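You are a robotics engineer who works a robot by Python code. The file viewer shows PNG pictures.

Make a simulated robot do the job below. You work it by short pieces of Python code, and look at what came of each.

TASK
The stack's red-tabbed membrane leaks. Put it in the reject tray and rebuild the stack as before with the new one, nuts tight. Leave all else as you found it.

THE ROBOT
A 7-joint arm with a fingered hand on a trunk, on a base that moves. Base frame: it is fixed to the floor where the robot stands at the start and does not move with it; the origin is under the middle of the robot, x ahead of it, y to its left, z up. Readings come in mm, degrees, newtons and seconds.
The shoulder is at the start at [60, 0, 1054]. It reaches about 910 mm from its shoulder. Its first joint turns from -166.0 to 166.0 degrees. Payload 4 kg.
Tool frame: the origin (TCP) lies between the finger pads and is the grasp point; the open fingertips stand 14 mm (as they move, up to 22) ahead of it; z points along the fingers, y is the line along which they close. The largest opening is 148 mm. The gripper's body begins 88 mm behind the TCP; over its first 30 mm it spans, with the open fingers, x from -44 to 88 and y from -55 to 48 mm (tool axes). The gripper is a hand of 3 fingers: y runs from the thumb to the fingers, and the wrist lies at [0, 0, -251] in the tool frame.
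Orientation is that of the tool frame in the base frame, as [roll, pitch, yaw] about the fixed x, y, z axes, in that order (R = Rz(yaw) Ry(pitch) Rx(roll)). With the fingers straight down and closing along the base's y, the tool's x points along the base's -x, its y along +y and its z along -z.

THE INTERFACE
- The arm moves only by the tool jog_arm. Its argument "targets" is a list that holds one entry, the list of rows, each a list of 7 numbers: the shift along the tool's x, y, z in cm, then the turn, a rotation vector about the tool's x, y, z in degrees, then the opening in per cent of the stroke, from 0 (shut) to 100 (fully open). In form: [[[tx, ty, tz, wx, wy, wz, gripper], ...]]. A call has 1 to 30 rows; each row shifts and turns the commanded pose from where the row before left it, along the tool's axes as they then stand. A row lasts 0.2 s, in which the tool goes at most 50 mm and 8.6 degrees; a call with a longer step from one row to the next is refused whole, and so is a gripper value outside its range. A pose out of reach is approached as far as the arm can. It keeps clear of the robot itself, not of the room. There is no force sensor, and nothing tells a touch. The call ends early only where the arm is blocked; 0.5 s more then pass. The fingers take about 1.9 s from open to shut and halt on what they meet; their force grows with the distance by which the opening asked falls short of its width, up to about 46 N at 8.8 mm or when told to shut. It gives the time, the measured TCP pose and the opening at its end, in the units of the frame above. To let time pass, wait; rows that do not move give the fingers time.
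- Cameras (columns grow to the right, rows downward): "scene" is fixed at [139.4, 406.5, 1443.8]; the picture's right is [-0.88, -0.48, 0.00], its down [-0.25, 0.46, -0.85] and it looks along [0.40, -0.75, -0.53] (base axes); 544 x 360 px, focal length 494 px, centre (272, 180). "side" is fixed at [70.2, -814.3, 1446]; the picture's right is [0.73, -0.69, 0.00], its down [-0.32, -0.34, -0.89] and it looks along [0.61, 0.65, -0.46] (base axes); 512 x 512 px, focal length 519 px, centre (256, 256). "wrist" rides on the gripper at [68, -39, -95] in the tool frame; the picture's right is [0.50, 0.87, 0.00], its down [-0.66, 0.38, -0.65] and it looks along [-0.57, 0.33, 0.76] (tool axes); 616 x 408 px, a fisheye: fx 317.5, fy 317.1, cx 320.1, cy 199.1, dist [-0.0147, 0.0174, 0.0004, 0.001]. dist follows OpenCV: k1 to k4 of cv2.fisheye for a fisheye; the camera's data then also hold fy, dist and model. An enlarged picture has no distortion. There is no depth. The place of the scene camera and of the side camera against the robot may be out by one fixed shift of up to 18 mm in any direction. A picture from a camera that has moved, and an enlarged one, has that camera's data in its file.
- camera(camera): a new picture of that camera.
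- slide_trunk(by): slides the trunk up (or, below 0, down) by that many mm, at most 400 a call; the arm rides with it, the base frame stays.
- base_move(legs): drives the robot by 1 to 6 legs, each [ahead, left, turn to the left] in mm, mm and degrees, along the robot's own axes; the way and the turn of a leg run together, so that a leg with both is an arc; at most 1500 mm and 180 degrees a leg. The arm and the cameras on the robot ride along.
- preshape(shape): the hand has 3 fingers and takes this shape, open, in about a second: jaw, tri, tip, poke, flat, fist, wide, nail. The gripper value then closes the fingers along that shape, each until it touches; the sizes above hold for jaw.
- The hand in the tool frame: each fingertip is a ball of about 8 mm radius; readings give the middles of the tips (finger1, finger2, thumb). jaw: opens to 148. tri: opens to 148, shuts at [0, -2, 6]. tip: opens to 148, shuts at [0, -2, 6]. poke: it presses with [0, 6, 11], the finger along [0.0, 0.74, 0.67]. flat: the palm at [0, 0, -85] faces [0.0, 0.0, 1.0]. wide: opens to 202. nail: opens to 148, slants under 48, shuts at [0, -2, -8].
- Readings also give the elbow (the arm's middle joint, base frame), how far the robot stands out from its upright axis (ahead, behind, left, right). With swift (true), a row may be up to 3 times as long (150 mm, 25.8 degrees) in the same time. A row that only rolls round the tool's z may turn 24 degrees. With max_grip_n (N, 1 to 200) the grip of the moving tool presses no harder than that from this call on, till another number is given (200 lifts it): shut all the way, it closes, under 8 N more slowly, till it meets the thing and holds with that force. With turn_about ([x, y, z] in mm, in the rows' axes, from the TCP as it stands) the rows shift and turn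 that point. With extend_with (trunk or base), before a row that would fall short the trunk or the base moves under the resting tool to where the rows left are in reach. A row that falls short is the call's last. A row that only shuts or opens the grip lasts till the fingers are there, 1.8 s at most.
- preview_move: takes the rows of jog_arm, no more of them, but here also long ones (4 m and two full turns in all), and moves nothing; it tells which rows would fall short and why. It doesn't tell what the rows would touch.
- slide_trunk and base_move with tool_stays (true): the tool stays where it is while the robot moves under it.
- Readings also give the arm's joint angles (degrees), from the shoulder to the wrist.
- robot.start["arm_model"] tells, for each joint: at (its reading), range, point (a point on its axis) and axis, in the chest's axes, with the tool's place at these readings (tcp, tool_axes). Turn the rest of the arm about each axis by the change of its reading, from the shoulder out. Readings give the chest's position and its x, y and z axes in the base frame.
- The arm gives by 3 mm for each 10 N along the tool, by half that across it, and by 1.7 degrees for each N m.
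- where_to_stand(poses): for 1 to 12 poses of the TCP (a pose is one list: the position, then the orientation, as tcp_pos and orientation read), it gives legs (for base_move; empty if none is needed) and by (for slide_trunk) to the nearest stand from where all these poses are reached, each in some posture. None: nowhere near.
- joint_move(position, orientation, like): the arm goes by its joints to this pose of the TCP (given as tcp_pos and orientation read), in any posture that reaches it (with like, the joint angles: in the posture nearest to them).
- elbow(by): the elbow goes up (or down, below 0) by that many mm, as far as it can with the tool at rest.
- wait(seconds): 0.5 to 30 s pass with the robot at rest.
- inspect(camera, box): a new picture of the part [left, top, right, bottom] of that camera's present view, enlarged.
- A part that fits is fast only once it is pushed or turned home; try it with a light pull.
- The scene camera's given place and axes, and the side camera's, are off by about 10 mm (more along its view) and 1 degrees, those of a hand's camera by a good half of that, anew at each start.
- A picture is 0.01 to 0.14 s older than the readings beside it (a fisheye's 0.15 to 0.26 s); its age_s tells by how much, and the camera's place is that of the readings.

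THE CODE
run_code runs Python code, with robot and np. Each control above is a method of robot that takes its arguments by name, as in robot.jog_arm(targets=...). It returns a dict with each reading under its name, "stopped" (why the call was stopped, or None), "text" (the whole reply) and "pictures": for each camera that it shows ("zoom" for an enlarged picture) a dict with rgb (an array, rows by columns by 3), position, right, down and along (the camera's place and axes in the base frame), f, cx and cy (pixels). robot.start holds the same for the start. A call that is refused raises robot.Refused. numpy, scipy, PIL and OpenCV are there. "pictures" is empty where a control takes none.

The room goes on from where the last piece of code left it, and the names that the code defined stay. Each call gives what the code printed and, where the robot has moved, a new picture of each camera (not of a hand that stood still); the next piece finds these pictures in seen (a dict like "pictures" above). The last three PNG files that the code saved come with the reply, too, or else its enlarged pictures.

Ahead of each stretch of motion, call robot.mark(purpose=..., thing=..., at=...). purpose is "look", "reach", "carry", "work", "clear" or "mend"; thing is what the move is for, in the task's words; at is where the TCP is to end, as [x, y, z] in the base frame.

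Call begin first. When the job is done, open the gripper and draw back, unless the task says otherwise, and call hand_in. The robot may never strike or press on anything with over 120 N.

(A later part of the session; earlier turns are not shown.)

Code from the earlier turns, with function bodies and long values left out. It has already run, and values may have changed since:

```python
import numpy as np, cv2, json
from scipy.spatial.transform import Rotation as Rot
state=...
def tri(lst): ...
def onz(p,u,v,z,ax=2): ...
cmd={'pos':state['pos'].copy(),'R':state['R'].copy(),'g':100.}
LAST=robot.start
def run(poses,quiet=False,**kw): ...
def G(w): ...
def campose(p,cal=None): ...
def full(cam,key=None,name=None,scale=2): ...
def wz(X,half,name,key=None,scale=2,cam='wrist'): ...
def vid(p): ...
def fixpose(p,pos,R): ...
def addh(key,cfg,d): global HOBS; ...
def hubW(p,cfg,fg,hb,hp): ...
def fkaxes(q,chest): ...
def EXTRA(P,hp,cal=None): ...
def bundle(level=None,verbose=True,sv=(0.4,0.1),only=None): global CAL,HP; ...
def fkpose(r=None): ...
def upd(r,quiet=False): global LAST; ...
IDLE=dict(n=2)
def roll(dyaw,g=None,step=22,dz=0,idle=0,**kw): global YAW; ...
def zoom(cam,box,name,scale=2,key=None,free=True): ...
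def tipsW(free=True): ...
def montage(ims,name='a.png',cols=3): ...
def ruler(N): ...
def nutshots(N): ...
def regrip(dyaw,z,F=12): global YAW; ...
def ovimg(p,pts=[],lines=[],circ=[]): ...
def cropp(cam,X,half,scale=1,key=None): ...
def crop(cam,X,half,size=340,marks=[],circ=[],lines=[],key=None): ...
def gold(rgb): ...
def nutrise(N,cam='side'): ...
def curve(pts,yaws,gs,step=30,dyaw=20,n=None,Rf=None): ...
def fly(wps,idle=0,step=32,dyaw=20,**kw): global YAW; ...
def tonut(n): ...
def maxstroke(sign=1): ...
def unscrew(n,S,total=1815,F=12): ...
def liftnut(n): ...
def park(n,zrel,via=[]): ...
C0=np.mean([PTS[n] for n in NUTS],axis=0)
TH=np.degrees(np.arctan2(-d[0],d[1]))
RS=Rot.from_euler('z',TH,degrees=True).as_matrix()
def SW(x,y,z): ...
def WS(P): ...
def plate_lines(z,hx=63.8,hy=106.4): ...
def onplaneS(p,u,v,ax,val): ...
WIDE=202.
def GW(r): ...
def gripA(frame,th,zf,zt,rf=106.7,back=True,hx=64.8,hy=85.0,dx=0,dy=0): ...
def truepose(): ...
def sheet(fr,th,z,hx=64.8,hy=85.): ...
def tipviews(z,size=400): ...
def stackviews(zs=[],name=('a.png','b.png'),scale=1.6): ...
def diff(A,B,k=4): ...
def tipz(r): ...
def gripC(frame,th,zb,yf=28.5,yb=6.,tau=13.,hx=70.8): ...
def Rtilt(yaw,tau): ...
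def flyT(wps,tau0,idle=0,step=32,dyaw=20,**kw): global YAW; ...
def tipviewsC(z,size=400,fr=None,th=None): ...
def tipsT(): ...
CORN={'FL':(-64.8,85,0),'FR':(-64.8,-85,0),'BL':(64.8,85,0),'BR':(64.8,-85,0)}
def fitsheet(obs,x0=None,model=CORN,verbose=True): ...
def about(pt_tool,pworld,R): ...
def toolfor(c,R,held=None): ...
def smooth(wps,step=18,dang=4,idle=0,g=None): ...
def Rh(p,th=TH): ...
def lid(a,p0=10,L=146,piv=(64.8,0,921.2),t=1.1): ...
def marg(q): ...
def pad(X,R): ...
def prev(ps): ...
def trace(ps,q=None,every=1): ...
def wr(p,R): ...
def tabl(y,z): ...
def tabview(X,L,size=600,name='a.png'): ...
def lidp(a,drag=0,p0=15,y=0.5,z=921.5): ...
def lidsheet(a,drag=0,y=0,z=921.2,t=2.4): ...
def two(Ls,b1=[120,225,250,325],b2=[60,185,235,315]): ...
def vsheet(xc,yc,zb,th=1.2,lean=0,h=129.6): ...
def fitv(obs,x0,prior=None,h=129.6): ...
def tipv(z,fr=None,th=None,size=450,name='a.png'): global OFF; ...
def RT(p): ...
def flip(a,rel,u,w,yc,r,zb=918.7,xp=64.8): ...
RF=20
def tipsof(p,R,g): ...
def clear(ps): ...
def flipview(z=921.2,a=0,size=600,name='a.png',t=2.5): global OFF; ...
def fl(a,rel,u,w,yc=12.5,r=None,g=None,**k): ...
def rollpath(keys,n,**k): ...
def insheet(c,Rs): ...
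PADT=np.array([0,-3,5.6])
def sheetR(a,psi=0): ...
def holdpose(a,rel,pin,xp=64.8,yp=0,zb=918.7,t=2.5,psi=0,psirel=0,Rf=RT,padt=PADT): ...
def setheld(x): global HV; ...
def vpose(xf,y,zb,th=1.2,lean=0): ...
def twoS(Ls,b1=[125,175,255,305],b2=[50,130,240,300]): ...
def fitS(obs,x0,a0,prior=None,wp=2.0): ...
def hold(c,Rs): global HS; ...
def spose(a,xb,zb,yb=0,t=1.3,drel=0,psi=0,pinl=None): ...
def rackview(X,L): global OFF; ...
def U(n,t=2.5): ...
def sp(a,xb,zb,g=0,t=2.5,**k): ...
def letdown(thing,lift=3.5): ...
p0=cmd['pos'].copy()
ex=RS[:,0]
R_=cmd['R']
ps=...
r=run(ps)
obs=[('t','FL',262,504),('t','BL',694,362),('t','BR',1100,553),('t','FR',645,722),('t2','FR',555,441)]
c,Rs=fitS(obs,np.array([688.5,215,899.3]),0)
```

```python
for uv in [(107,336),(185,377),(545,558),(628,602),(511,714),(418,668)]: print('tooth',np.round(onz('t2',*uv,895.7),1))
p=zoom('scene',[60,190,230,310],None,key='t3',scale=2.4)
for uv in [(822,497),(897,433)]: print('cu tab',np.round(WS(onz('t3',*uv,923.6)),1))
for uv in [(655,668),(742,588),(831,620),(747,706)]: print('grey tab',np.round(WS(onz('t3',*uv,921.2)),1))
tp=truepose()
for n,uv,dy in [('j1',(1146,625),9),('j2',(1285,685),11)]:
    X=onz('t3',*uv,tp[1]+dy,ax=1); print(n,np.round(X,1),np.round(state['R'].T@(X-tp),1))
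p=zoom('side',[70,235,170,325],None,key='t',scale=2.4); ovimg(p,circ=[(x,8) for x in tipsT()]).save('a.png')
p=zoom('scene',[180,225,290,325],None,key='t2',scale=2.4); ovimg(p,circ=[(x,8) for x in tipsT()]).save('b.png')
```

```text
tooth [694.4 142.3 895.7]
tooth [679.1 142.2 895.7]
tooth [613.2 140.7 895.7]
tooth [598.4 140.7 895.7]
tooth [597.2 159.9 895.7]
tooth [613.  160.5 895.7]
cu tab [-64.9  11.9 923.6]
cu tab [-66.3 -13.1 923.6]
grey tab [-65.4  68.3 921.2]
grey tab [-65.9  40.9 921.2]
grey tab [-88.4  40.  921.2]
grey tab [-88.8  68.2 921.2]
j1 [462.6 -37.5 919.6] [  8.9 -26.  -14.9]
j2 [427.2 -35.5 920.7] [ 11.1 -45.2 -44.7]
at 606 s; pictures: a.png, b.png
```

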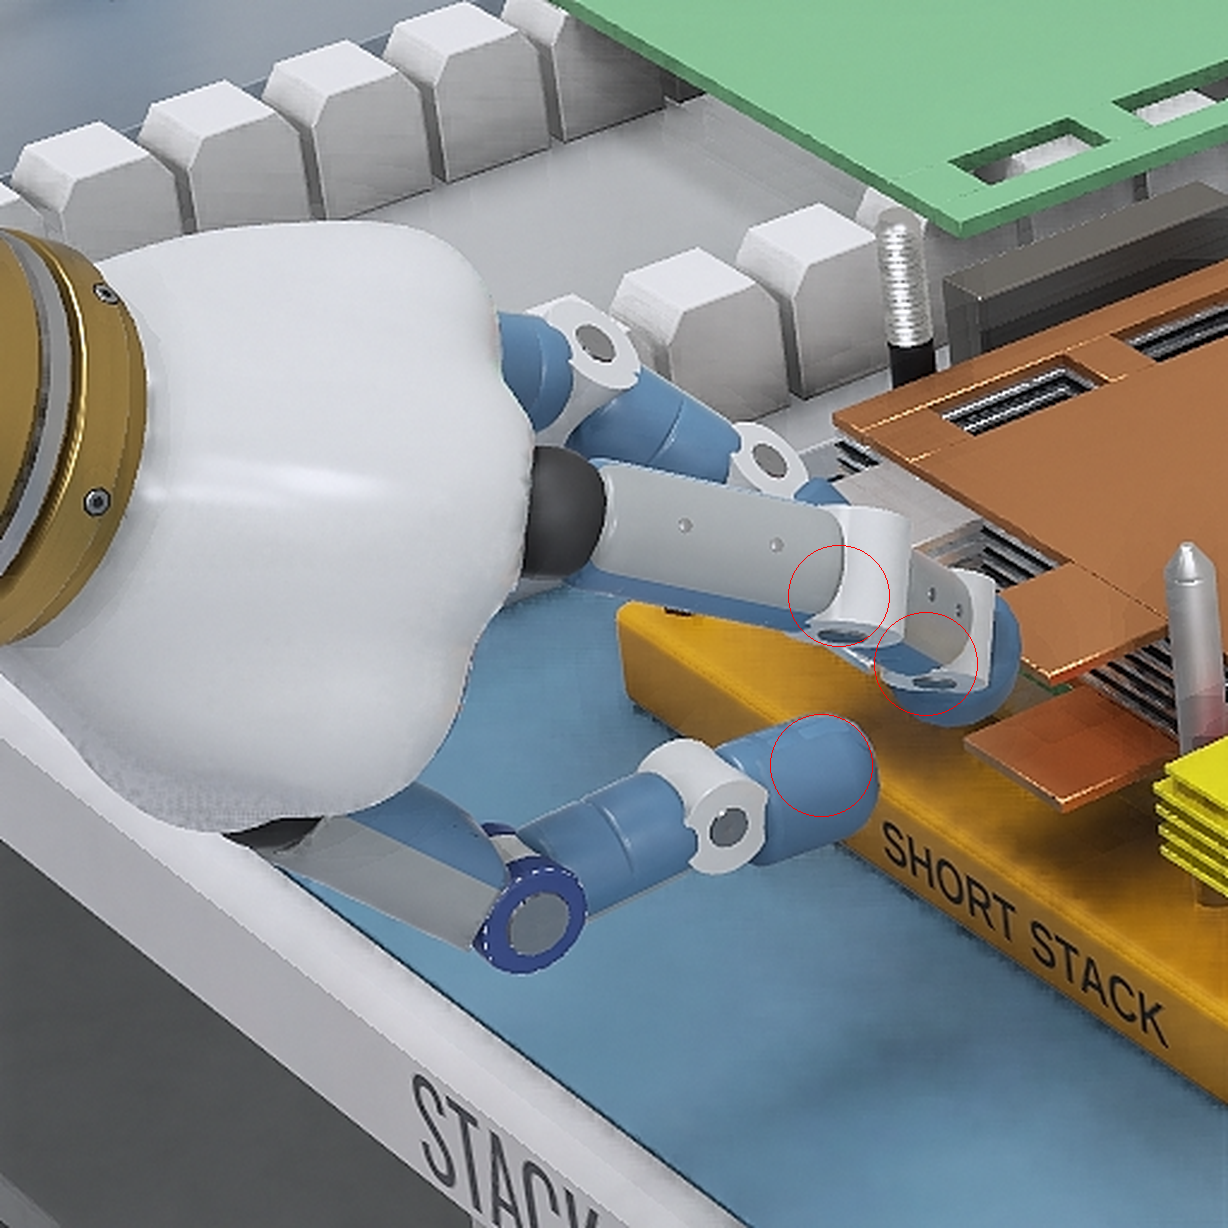

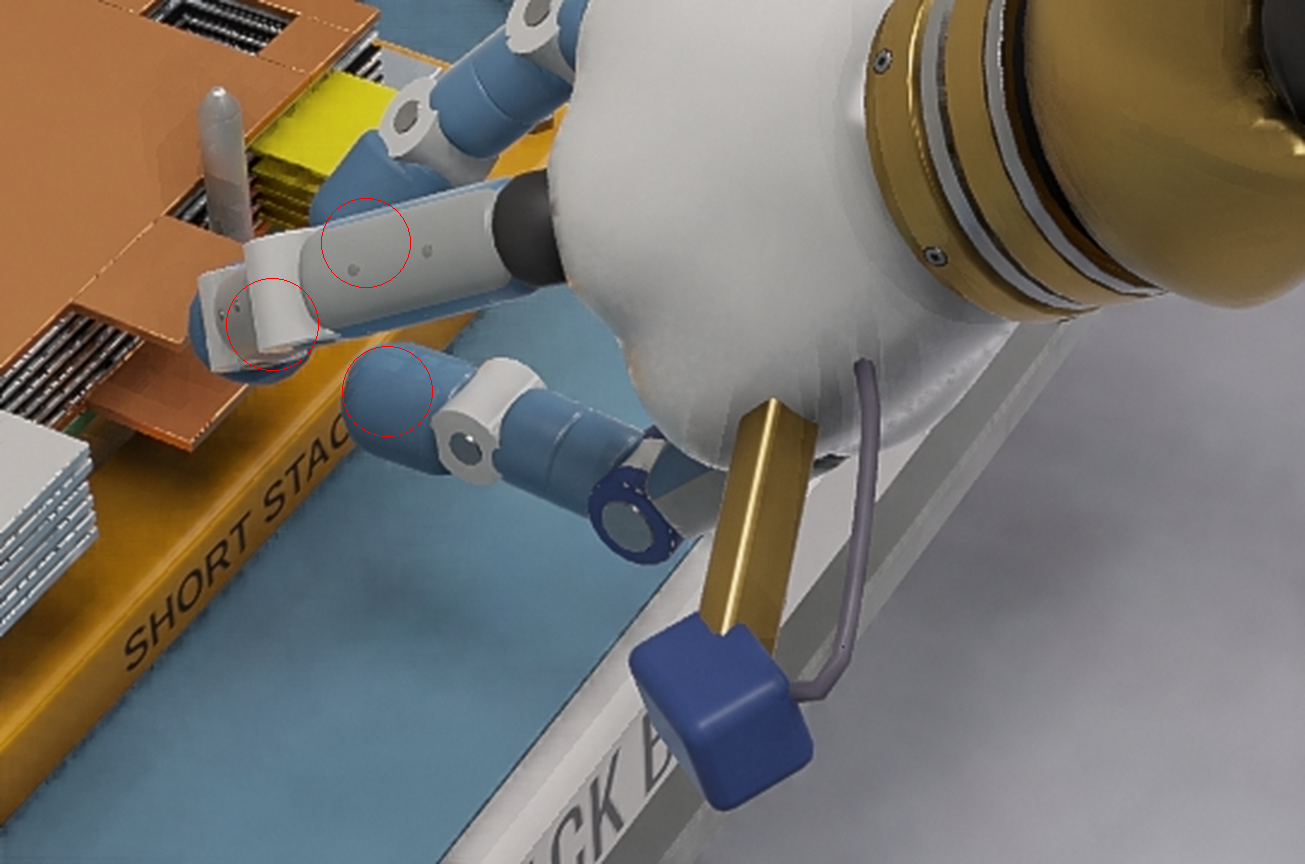

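```python
GC=np.array([687.9,214.3,899.4]); GH=0.6; RG=Rot.from_euler('z',GH,degrees=True).as_matrix()
def gpose(u,w,pitch,r=22,yc=26):
    X=GC+RG@np.array([-64.8+u,yc,-3.7+w]); R=RG@RS.T@RT(pitch); return X-R@np.array([0,-r,6.]),R,GW(r)
E=np.array([-1.2,-0.3,-0.2])
def gp(*a,**k):
    p,R,g=gpose(*a,**k); return p-E,R,g
A=gp(-12,-10.5,34); B=gp(3,-10.5,33.5)
print(A[0],B[0])
ps=smooth([(np.array([490,10,950.]),RT(37),GW(17)),(np.array([520,130,957.]),RT(38),GW(20)),(np.array([575,225,935.]),RT(36),GW(22)),(A[0]+[-14,0,4],A[1],A[2]),A],step=26,idle=2)
print(len(ps),prev(ps),clear(ps)); trace(ps,every=2)
for p,R,g in ps: print(np.round(p),np.round(tipsof(p,R,g)[2]))
```

```text
[619.36 239.87 906.99] [634.17 240.03 907.06]
21 would fall short: row 3, 4, 5, 6, 7, 8, 9, 10, 16, 17 (row 3: joint 4 at its end (1 is at the shoulder); short by 21.0 mm and 1.0 degrees; another posture of the arm reaches the last pose; with extend_with the robot looks for a place from which the rows are in reach)
fingertips at the last pose, as now bent (base frame): [[627.0, 253.0, 910.0], [627.0, 225.0, 910.0], [614.0, 239.0, 890.0]] 30.4
0 [491. -42. 935.] [  17.   38.  -24.  145.  137.   65. -167.] 0.0
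2 [490. -10. 946.] [   8.   34.  -27.  147.  137.   61. -163.] 7.9
4 [492.  33. 952.] [ -18.   38.  -47.  147.  135.   62. -147.] 21.8
6 [501.  76. 955.] [ -46.   53.  -67.  147.  138.   66. -124.] 25.6
8 [516. 118. 957.] [ -65.   68.  -75.  147.  143.   66. -104.] 19.0
10 [532. 160. 955.] [-76.  77. -76. 147. 150.  63. -94.] 4.7
12 [554. 200. 946.] [-81.  77. -73. 143. 154.  56. -90.] 0.0
14 [580. 228. 932.] [-82.  80. -71. 136. 157.  50. -88.] 0.0
16 [610. 240. 909.] [-80.  84. -68. 129. 162.  46. -87.] 0.0
18 [619. 240. 907.] [-78.  84. -68. 127. 162.  46. -87.] 0.0
20 [619. 240. 907.] [-78.  84. -68. 127. 162.  46. -87.] 0.0
[491. -42. 935.] [487. -42. 918.]
[490. -30. 939.] [486. -30. 922.]
[490. -10. 946.] [485. -10. 929.]
[490.  11. 950.] [485.  11. 933.]
[492.  33. 952.] [486.  33. 934.]
[496.  54. 954.] [490.  54. 936.]
[501.  76. 955.] [495.  76. 937.]
[508.  98. 956.] [502.  97. 937.]
[516. 118. 957.] [509. 118. 937.]
[523. 139. 957.] [516. 138. 937.]
[532. 160. 955.] [524. 160. 935.]
[542. 181. 951.] [534. 181. 930.]
[554. 200. 946.] [546. 200. 925.]
[566. 217. 940.] [558. 217. 918.]
[580. 228. 932.] [572. 228. 910.]
[597. 238. 917.] [590. 238. 895.]
[610. 240. 909.] [603. 240. 887.]
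[617. 240. 907.] [610. 240. 885.]
[619. 240. 907.] [612. 240. 885.]
[619. 240. 907.] [612. 240. 885.]
[619. 240. 907.] [612. 240. 885.]
at 606 s; pictures: scene, wrist, side
```

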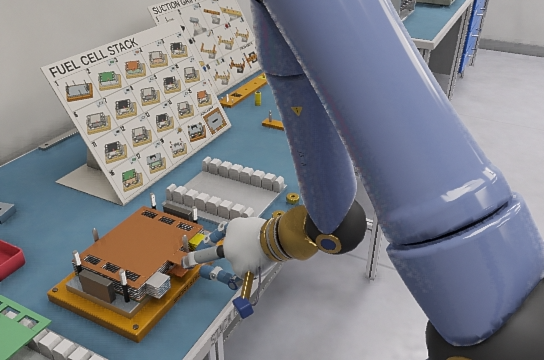

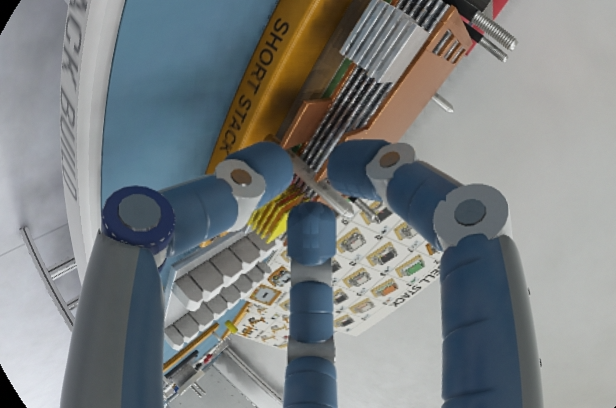

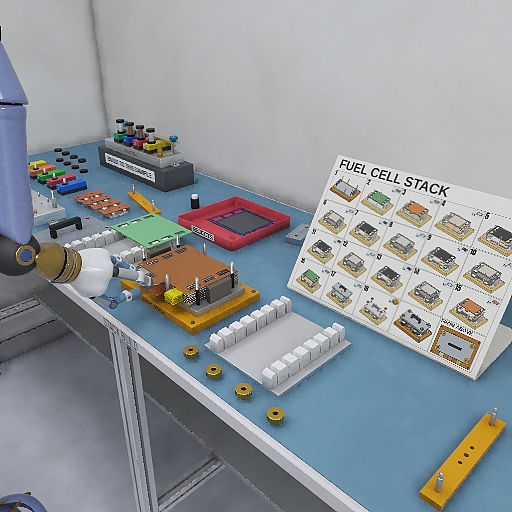

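```python
def wd(ps):
    sh=np.array(LAST['chest position'])+[60,0,0]; d=[np.linalg.norm(p-251*R[:,2]-sh) for p,R,g in ps]; return round(min(d)),round(max(d))
ps=smooth([(np.array([499,-25,962.]),RT(41),GW(17)),(np.array([525,40,985.]),RT(48),GW(19)),(np.array([555,130,978.]),RT(46),GW(21)),(np.array([585,220,940.]),RT(39),GW(22)),(A[0]+[-12,0,4],A[1],A[2]),A],step=26,idle=2)
print(len(ps),wd(ps),prev(ps),clear(ps)); trace(ps,every=2)
for p,R,g in ps: print(np.round(p),np.round(tipsof(p,R,g)[2]))
```

```text
22 (268, 359) every row is in reach
fingertips at the last pose, as now bent (base frame): [[627.0, 253.0, 910.0], [627.0, 225.0, 910.0], [614.0, 239.0, 890.0]] 28.0
0 [492. -45. 937.] [  17.   38.  -24.  145.  136.   64. -166.] 0.0
2 [498. -27. 961.] [  11.   28.  -24.  145.  134.   49. -161.] 0.0
4 [513.   9. 979.] [   5.   20.  -21.  144.  135.   33. -154.] 0.0
6 [528.  50. 985.] [  -2.   18.  -19.  142.  143.   26. -154.] 0.0
8 [542.  91. 982.] [ -12.   19.  -20.  142.  155.   25. -159.] 0.0
10 [556. 132. 978.] [ -26.   23.  -27.  140.  164.   26. -158.] 0.0
12 [567. 173. 966.] [ -48.   32.  -42.  138.  164.   31. -144.] 0.0
14 [580. 211. 947.] [ -64.   48.  -53.  136.  164.   37. -127.] 0.0
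16 [601. 237. 917.] [-77.  75. -64. 131. 164.  45. -98.] 0.0
18 [617. 240. 907.] [-77.  80. -65. 128. 164.  45. -93.] 0.0
20 [619. 240. 907.] [-77.  80. -65. 127. 164.  45. -93.] 0.0
21 [619. 240. 907.] [-77.  80. -65. 127. 164.  45. -93.] 0.0
[492. -45. 937.] [488. -44. 920.]
[494. -38. 947.] [489. -38. 930.]
[498. -27. 961.] [492. -27. 944.]
[505. -11. 971.] [497. -11. 953.]
[513.   9. 979.] [504.   8. 962.]
[521.  29. 984.] [511.  29. 967.]
[528.  50. 985.] [518.  49. 967.]
[535.  70. 984.] [525.  70. 966.]
[542.  91. 982.] [532.  91. 964.]
[549. 112. 980.] [538. 111. 961.]
[556. 132. 978.] [545. 132. 959.]
[562. 152. 973.] [551. 152. 954.]
[567. 173. 966.] [557. 173. 946.]
[573. 194. 957.] [563. 193. 937.]
[580. 211. 947.] [571. 211. 926.]
[589. 225. 935.] [580. 225. 914.]
[601. 237. 917.] [594. 237. 895.]
[612. 240. 909.] [605. 240. 887.]
[617. 240. 907.] [610. 240. 885.]
[619. 240. 907.] [612. 240. 885.]
[619. 240. 907.] [612. 240. 885.]
[619. 240. 907.] [612. 240. 885.]
at 606 s; pictures: scene, wrist, side
```

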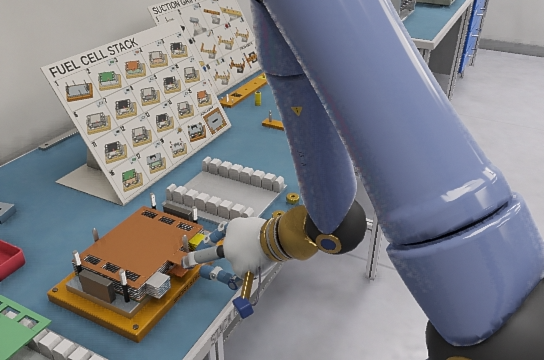

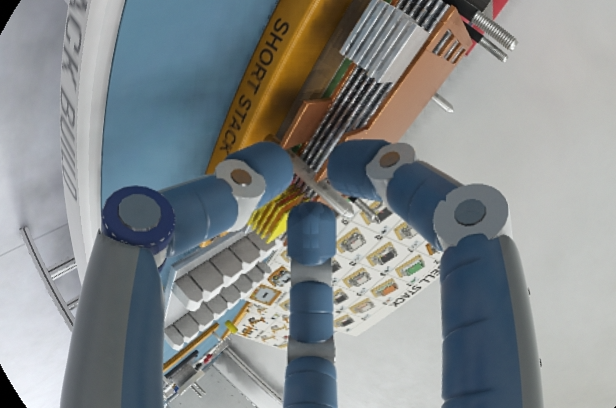

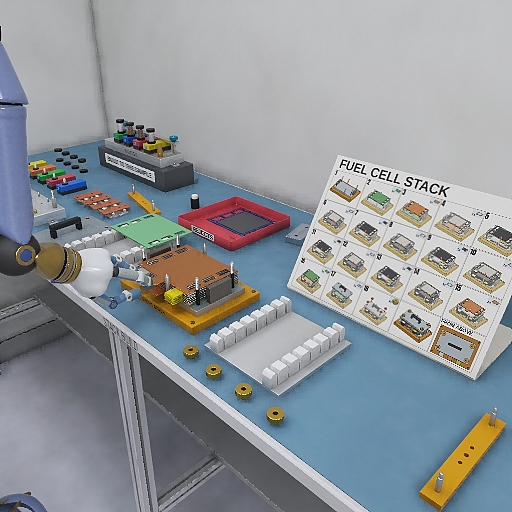

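```python
A=gp(-15,-9.5,34)
ps=smooth([(np.array([499,-25,962.]),RT(41),GW(17)),(np.array([525,40,985.]),RT(48),GW(19)),(np.array([555,130,978.]),RT(46),GW(21)),(np.array([585,220,942.]),RT(39),GW(22)),(A[0]+[-10,0,6],A[1],A[2]),A],step=24,idle=2)
robot.mark(purpose='reach',thing='green insulator',at=list(B[0]))
r=run(ps); print(r['elbow'])
L=[sheet(GC,GH,899.4)]
rackview(GC+[-66,26,0],L)
```

```text
t 611.3 cmd [616.4 239.8 908. ] err [-2.6 -1.1  1.1] [ 0.  -0.   0.1] fkerr [-2.4 -1.6  1.2] w 25.6 r [21.6 20.3 21.7] z [6.4 6.  6. ] q [-77.7, 81.2, -66.6, 128.6, 162.8, 45.7, -91.1] 
[194.5, 441.7, 1183.0]
[-2.8 -1.8  1.5] [[624.6, 257.0, 914.7], [623.9, 220.1, 913.7], [606.4, 237.9, 888.1]]
at 611 s; pictures: scene, wrist, side, a.png
```

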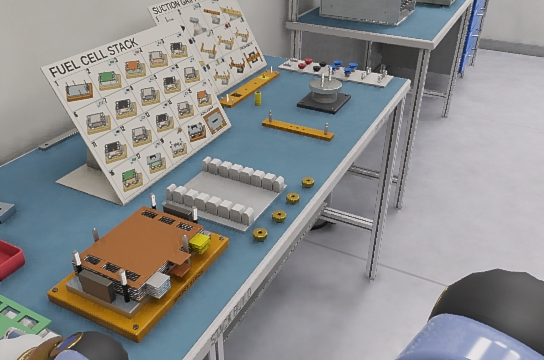

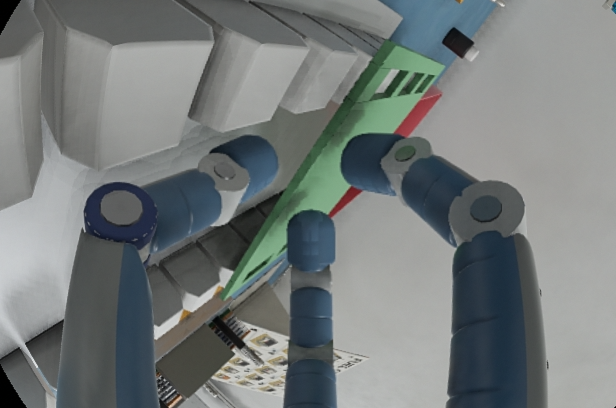

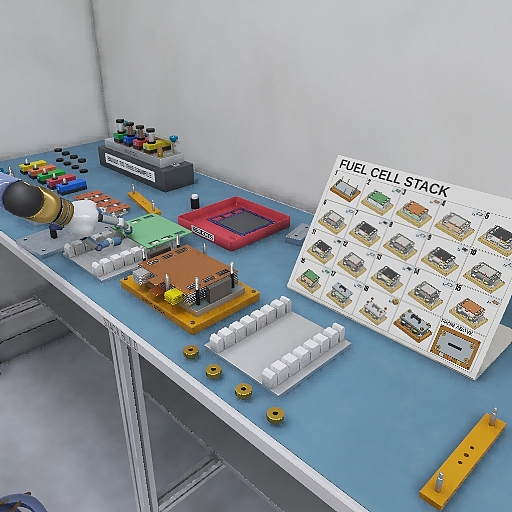

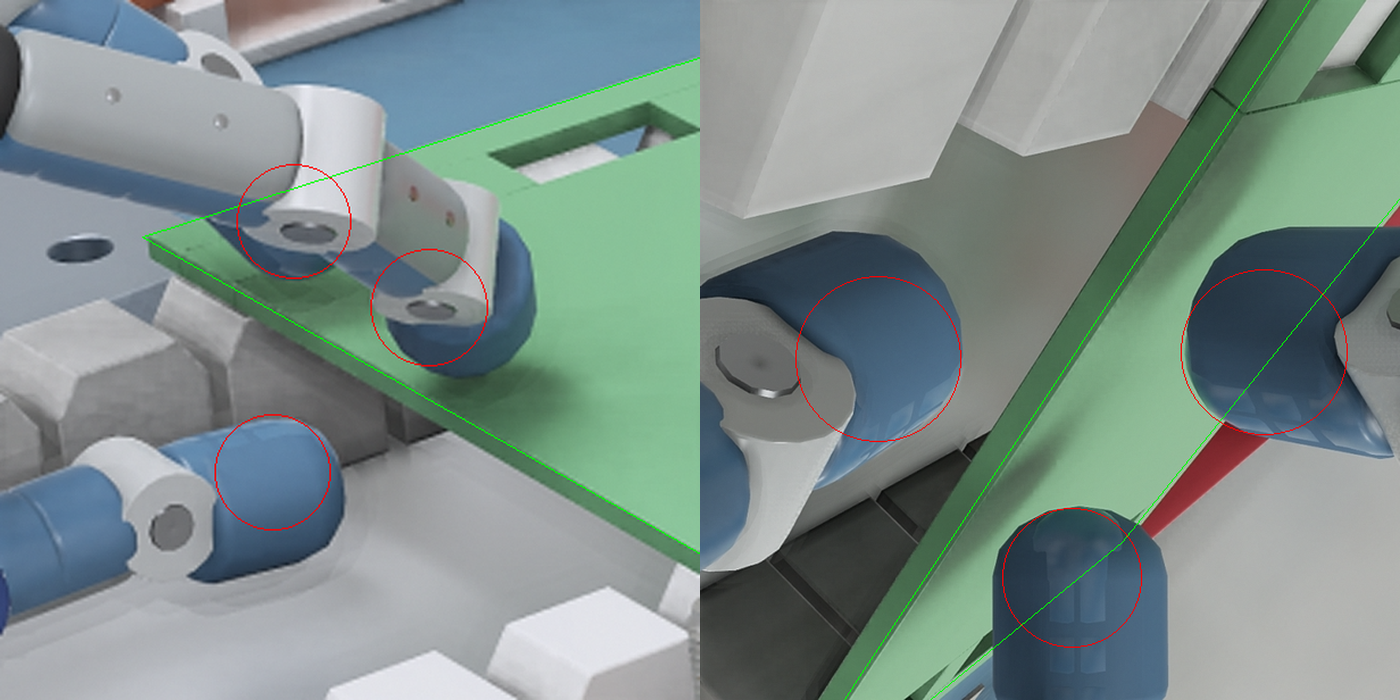

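```python
E=np.array([-2.2,-1.4,1.2])
ps=smooth([gp(-6,-10.5,33.5),gp(2.5,-10,33),gp(3.5,-6,32.5)],step=5,idle=2)
r=run(ps)
rackview(GC+[-66,26,0],L)
```

```text
t 613.2 cmd [635.3 241.1 910.3] err [-2.1 -1.9  0.5] [ 0.3  0.  -0. ] fkerr [-2.1 -0.7  1.1] w 25.8 r [21.6 20.3 21.7] z [6.4 6.  6. ] q [-76.0, 82.5, -67.1, 125.4, 163.6, 45.1, -90.8] 
[-2.1 -1.6  1.1] [[644.0, 258.4, 917.0], [643.3, 221.5, 915.8], [626.6, 239.4, 889.8]]
at 613 s; pictures: scene, wrist, side, a.png
```

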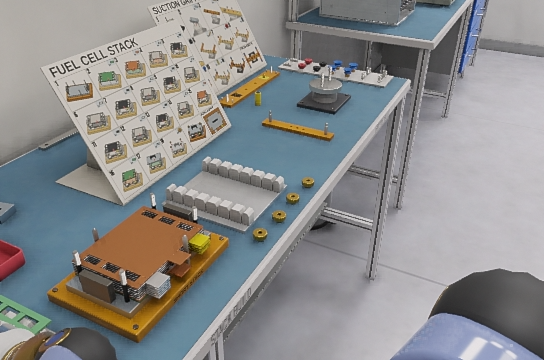

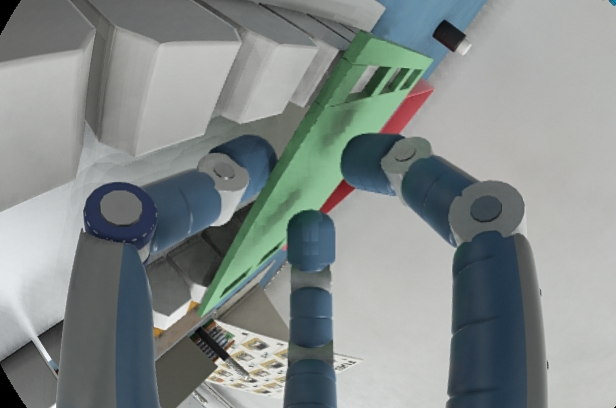

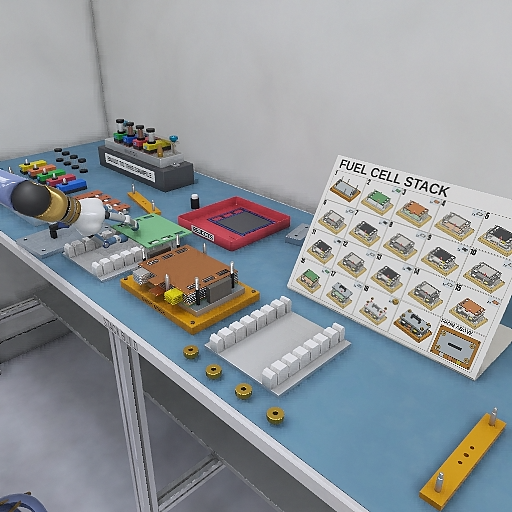

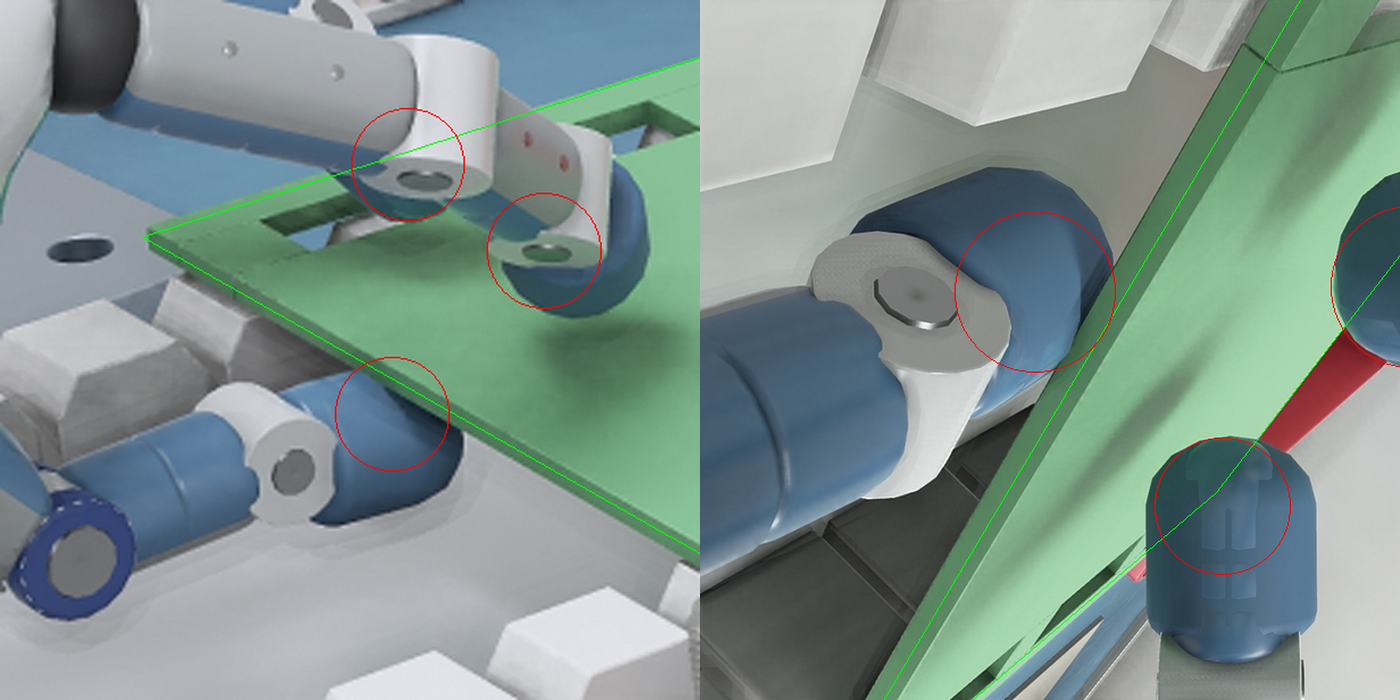

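```python
r=run([(cmd['pos'],cmd['R'],0)]*3,max_grip_n=14); print(r['fingertips'])
def greenlid(a):
    ar=np.radians(a); pv=694.4-GC[0]
    return [GC+RG@np.array([pv+(x-pv)*np.cos(ar)+3.7*np.sin(ar),y,-3.7-(x-pv)*np.sin(ar)+3.7*np.cos(ar)]) for x,y in [(-64.8,-85),(-64.8,85),(64.8,85),(64.8,-85),(-64.8,-85)]]
rackview(GC+[-60,26,8],[greenlid(9)])
p=zoom('side',[85,195,205,275],None,key='t',scale=2.4); ovimg(p,lines=[greenlid(9)]).save('b.png')
```

```text
t 614.8 cmd [635.3 241.1 910.3] err [-1.5 -1.4  2.1] [ 0.3 -0.3  0.1] fkerr [-2.2 -1.1  1.9] w 4.1 r [ 7.8  6.8 14.1] z [5.  5.7 6.5] q [-76.1, 82.7, -67.1, 125.5, 164.2, 45.2, -90.8] 
[[6.3, 4.6, 5.0], [-4.9, 4.7, 5.7], [0.0, -14.1, 6.5]]
[-2.1 -1.6  2.2] [[639.8, 245.9, 913.7], [640.6, 234.7, 913.4], [631.2, 239.6, 897.1]]
at 615 s; pictures: scene, wrist, side, a.png, b.png
```

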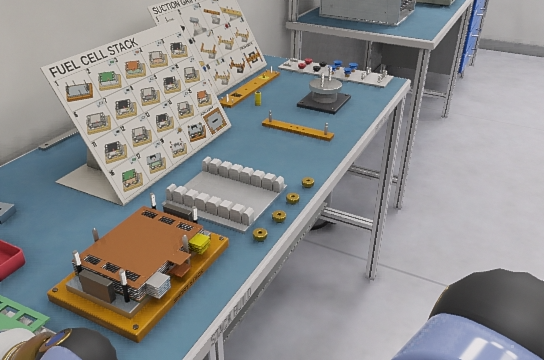

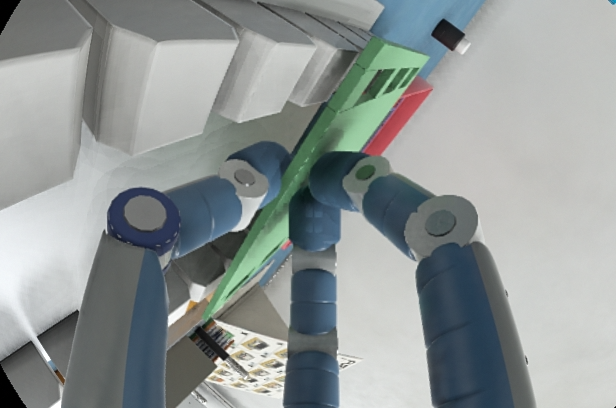

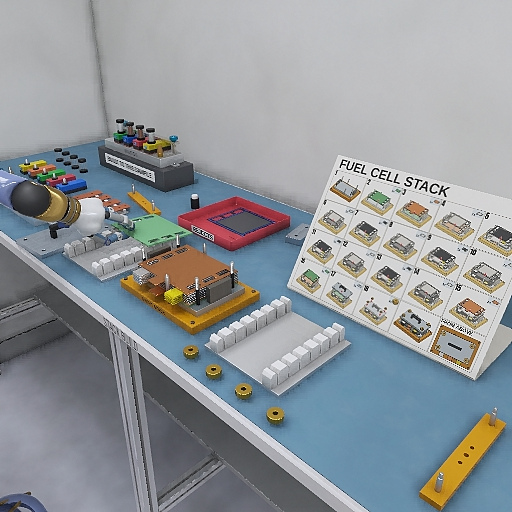

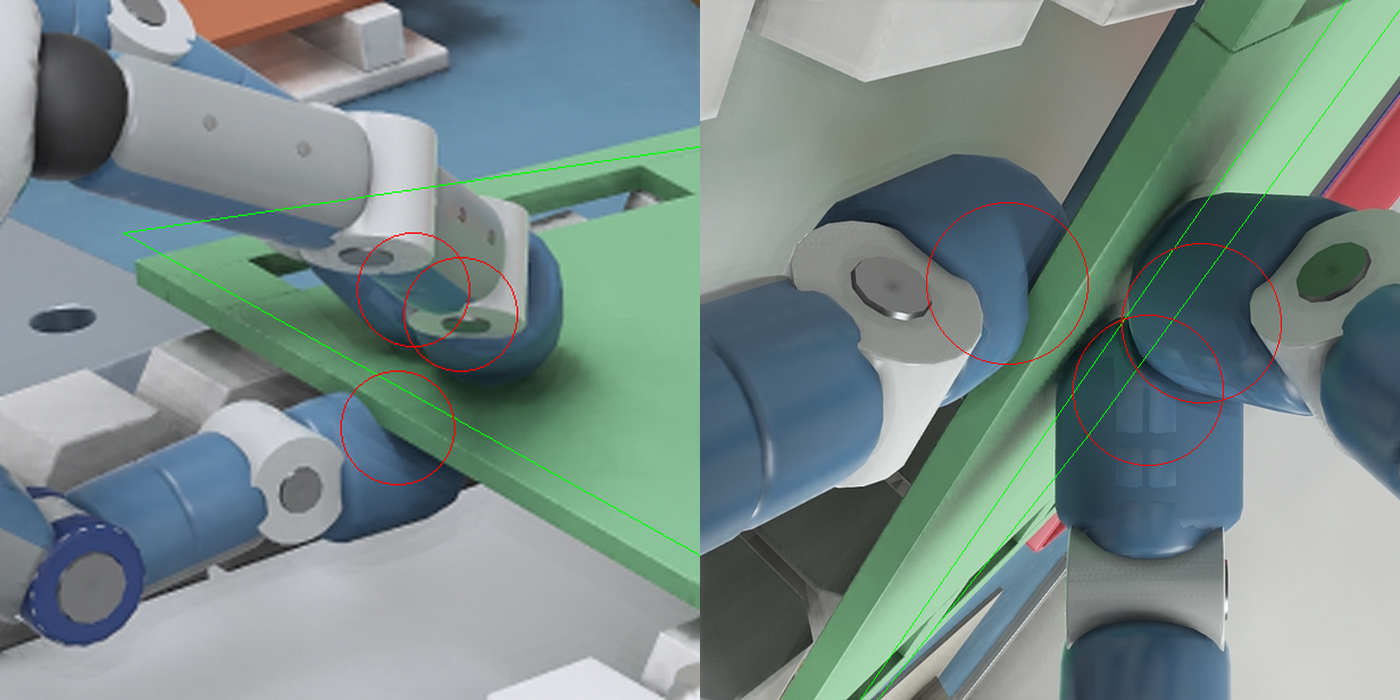

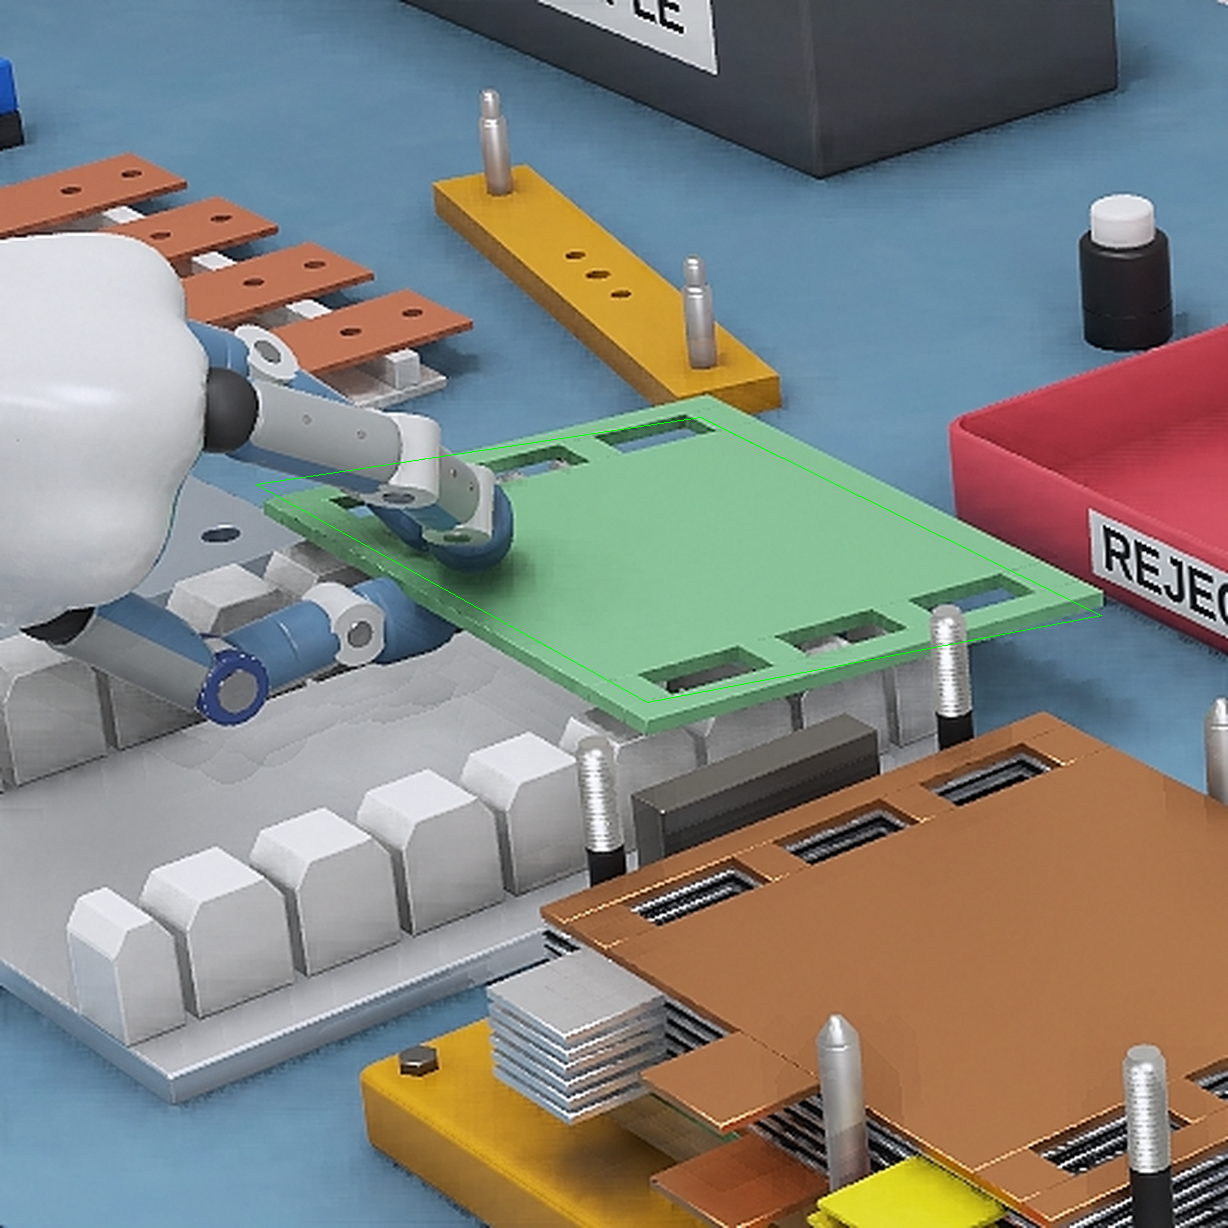

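```python
p0=cmd['pos'].copy(); R_=cmd['R']
robot.mark(purpose='carry',thing='green insulator',at=list(SW(-50,26,975)))
ps=smooth([(p0+[1.5,0,12],R_,0),(p0+[3,0,28],R_,0),(p0+[3,-3,62],R_,0)],step=6,idle=2)
print(prev(ps))
r=run(ps); print(r['fingertips'])
p=zoom('side',[85,175,205,275],None,key='t',scale=2.4); ovimg(p).save('a.png')
```

```text
every row is in reach
fingertips at the last pose, as now bent (base frame): [[643.0, 243.0, 974.0], [644.0, 232.0, 973.0], [635.0, 237.0, 957.0]]
t 618.1 cmd [638.3 238.1 972.3] err [-1.1 -0.1  0.5] [0.1 0.1 0.1] fkerr [-1.3 -1.4 -0.2] w 3.9 r [ 7.7  6.2 10.5] z [5.2 6.  6.1] q [-76.6, 73.6, -73.2, 127.3, 152.8, 43.4, -90.0] 
[[6.4, 4.2, 5.2], [-5.1, 3.5, 6.0], [0.5, -10.5, 6.1]]
at 618 s; pictures: scene, wrist, side, a.png
```

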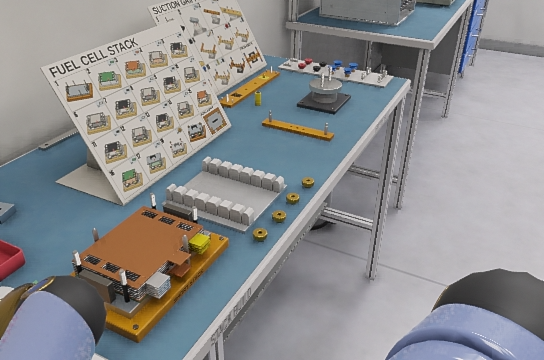

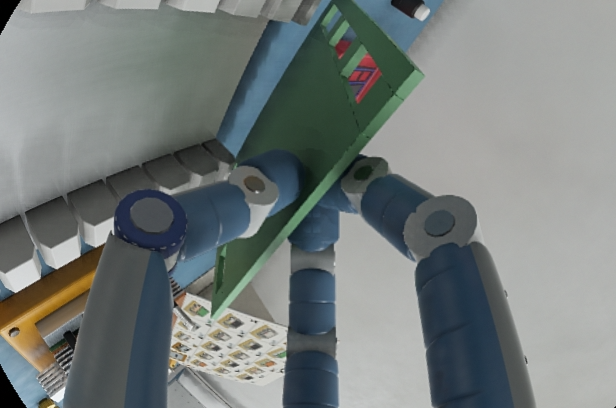

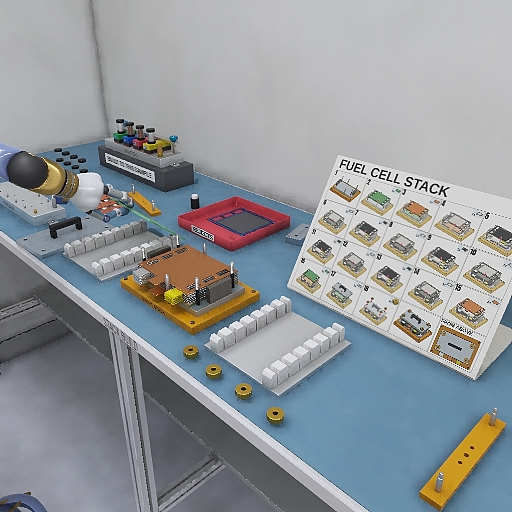

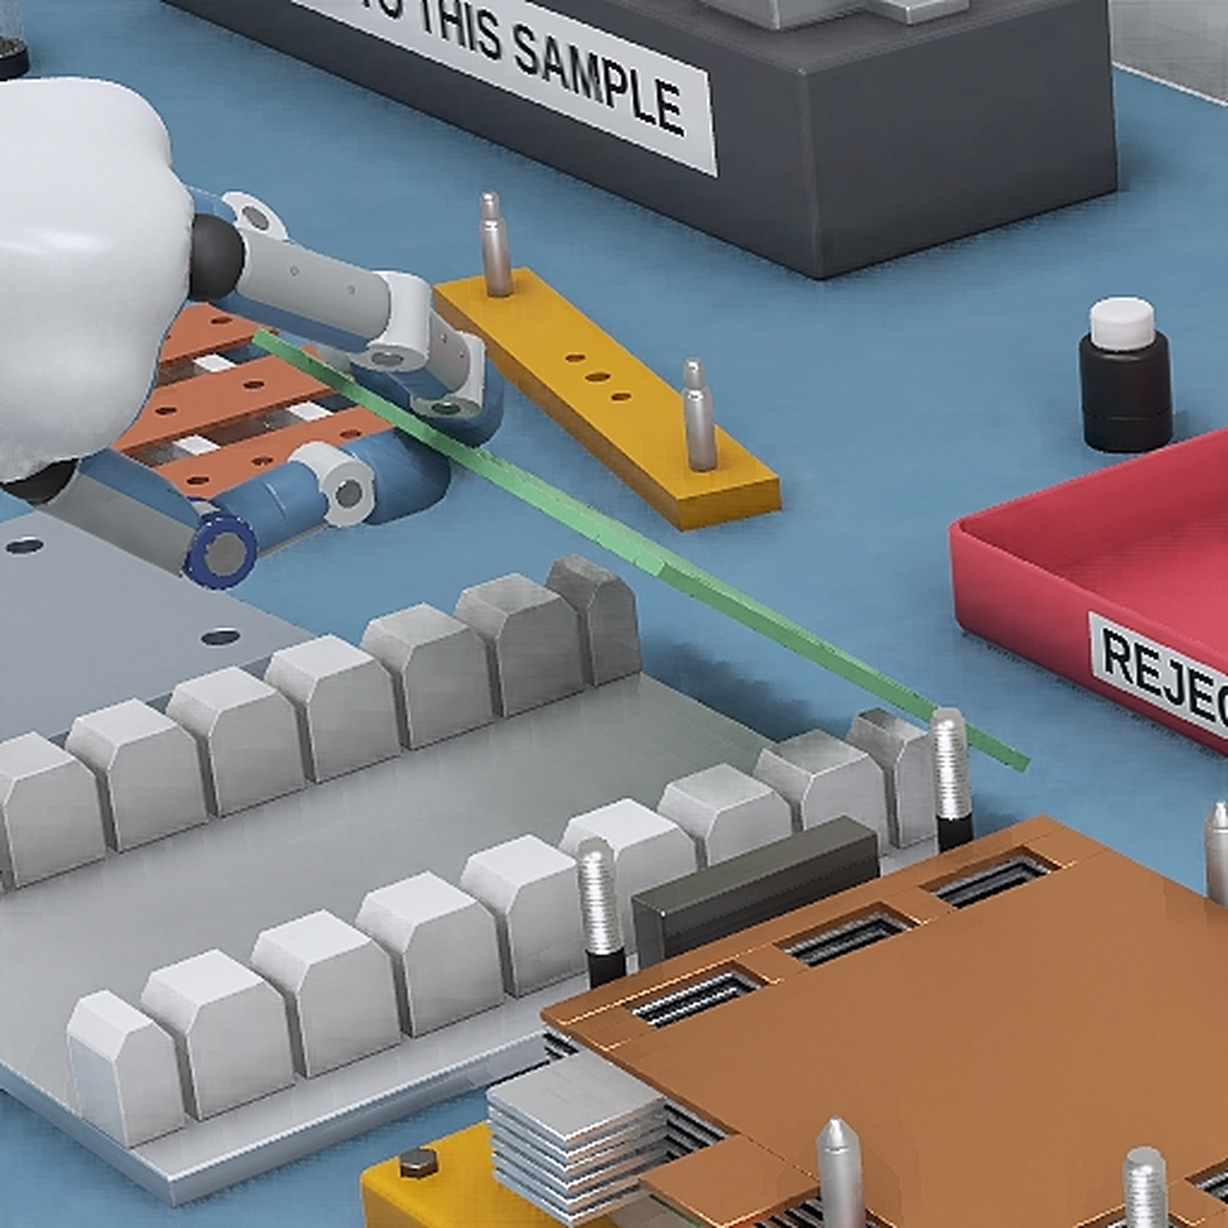

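```python
OFF=truepose()-cmd['pos']
c,Rs=fitS([('t','FL',257,329),('t','FR',666,562),('t','BR',1029,760),('t',U('FR',3.7),657,577),('t',U('BR',3.7),1023,772)],np.array([680,212,935.]),37,prior=(np.array([-52.8,26,-1.85]),truepose()+cmd['R']@PADT),wp=1.0)
hold(c,Rs)
Ls=[[c+Rs@np.array(CORN[n],float) for n in ['FL','FR','BR','BL','FL']]]
p=zoom('wrist',[170,0,470,340],None,key='w',scale=1.6); ovimg(p,lines=Ls).save('a.png')
```

```text
roll,pitch,yaw [ 3.93 40.19  2.8 ] rms 1.0
{'FL': [28.1, 339.6, 977.3], 'FR': [28.9, 169.8, 968.4], 'BL': [127.0, 344.4, 893.6], 'BR': [127.8, 174.6, 884.7]}
pinch in sheet [-54.7  25.8  -0.8] rel [-2.1 -7.8 -2.3] E [-1.7 -1.1  0.3]
at 618 s; pictures: a.png
```

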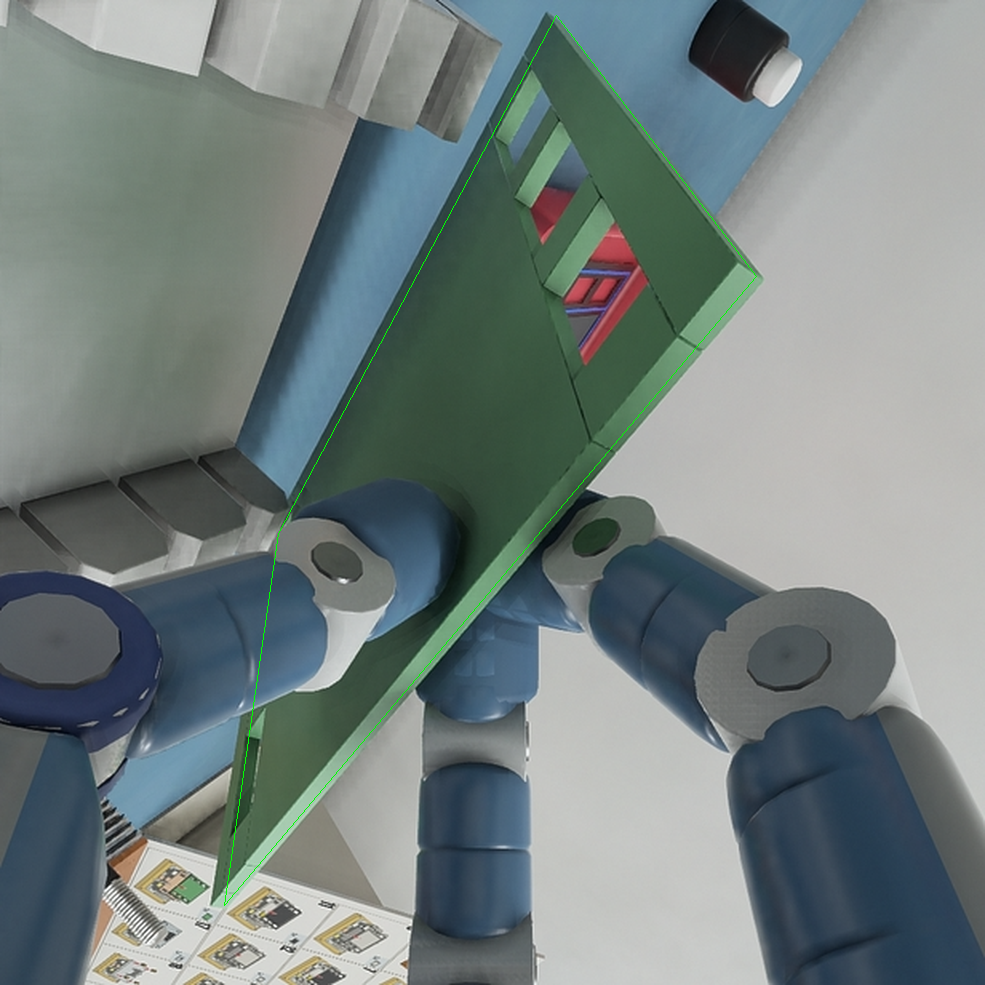

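```python
E=np.array([-1.2,-0.8,0.2])
def sg(a,xb,zb,**k): return sp(a,xb,zb,t=3.7,**k)
ps=smooth([sg(46,115,925,yb=238),sg(55,75,969,yb=150),sg(58,36,969,yb=30),sg(58,27,955,yb=1),sg(58,26,935)],step=17,dang=2.5,idle=2)
print(len(ps),wd(ps),prev(ps))
def sheetlow(ps,t=3.7):
    for p,R,g in ps:
        c=p+E+R@HS[0]; Rs=R@HS[1]; print(np.round(p),[np.round(WS(c+Rs@np.array(U(n,t)))).tolist() for n in ('BR','BL')])
sheetlow(ps); trace(ps,every=4)
```

```text
28 (360, 374) every row is in reach
fingertips at the last pose, as now bent (base frame): [[579.0, -13.0, 1042.0], [579.0, -24.0, 1042.0], [568.0, -20.0, 1033.0]]
[638. 238. 975.] [[125.0, 174.0, 885.0], [125.0, 344.0, 893.0]]
[638. 235. 984.] [[123.0, 171.0, 893.0], [123.0, 341.0, 899.0]]
[638. 231. 998.] [[120.0, 165.0, 906.0], [120.0, 335.0, 909.0]]
[ 638.  226. 1011.] [[117.0, 158.0, 918.0], [117.0, 328.0, 919.0]]
[ 637.  219. 1021.] [[114.0, 151.0, 927.0], [114.0, 321.0, 927.0]]
[ 636.  211. 1031.] [[110.0, 143.0, 935.0], [110.0, 313.0, 935.0]]
[ 633.  200. 1041.] [[105.0, 132.0, 943.0], [105.0, 302.0, 943.0]]
[ 630.  189. 1051.] [[99.0, 121.0, 951.0], [99.0, 291.0, 951.0]]
[ 626.  176. 1059.] [[93.0, 108.0, 958.0], [93.0, 278.0, 958.0]]
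[ 623.  162. 1066.] [[87.0, 95.0, 963.0], [87.0, 265.0, 963.0]]
[ 619.  149. 1071.] [[81.0, 81.0, 967.0], [81.0, 251.0, 967.0]]
[ 615.  136. 1074.] [[76.0, 68.0, 969.0], [76.0, 238.0, 969.0]]
[ 612.  123. 1075.] [[72.0, 55.0, 969.0], [72.0, 225.0, 969.0]]
[ 608.  109. 1076.] [[67.0, 42.0, 969.0], [67.0, 212.0, 969.0]]
[ 605.   96. 1076.] [[62.0, 28.0, 969.0], [62.0, 198.0, 969.0]]
[ 601.   82. 1077.] [[58.0, 14.0, 969.0], [58.0, 184.0, 969.0]]
[ 598.   67. 1077.] [[53.0, -0.0, 969.0], [53.0, 170.0, 969.0]]
[ 594.   53. 1077.] [[48.0, -14.0, 969.0], [48.0, 156.0, 969.0]]
[ 590.   39. 1078.] [[44.0, -28.0, 969.0], [44.0, 142.0, 969.0]]
[ 586.   25. 1078.] [[40.0, -42.0, 969.0], [40.0, 128.0, 969.0]]
[ 583.   12. 1078.] [[36.0, -55.0, 969.0], [36.0, 115.0, 969.0]]
[ 579.   -3. 1074.] [[31.0, -70.0, 966.0], [31.0, 100.0, 966.0]]
[ 575.  -16. 1067.] [[28.0, -83.0, 958.0], [28.0, 87.0, 958.0]]
[ 574.  -18. 1057.] [[26.0, -85.0, 948.0], [26.0, 85.0, 948.0]]
[ 573.  -18. 1047.] [[26.0, -85.0, 938.0], [26.0, 85.0, 938.0]]
[ 573.  -18. 1044.] [[26.0, -85.0, 935.0], [26.0, 85.0, 935.0]]
[ 573.  -18. 1044.] [[26.0, -85.0, 935.0], [26.0, 85.0, 935.0]]
[ 573.  -18. 1044.] [[26.0, -85.0, 935.0], [26.0, 85.0, 935.0]]
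0 [638. 238. 975.] [-77.  73. -73. 127. 152.  42. -90.] 0.0
4 [ 637.  219. 1021.] [-75.  60. -77. 125. 130.  35. -86.] 0.0
8 [ 626.  176. 1059.] [-72.  49. -82. 124. 108.  35. -79.] 0.0
12 [ 612.  123. 1075.] [-67.  44. -85. 124.  98.  40. -79.] 0.0
16 [ 598.   67. 1077.] [-59.  42. -86. 125.  95.  44. -85.] 0.0
20 [ 583.   12. 1078.] [-50.  40. -86. 125.  94.  49. -91.] 0.0
24 [ 573.  -18. 1047.] [ -41.   42.  -80.  126.  100.   51. -101.] 0.0
27 [ 573.  -18. 1044.] [ -41.   42.  -80.  127.  101.   51. -102.] 0.0
at 618 s; pictures: scene, wrist, side
```

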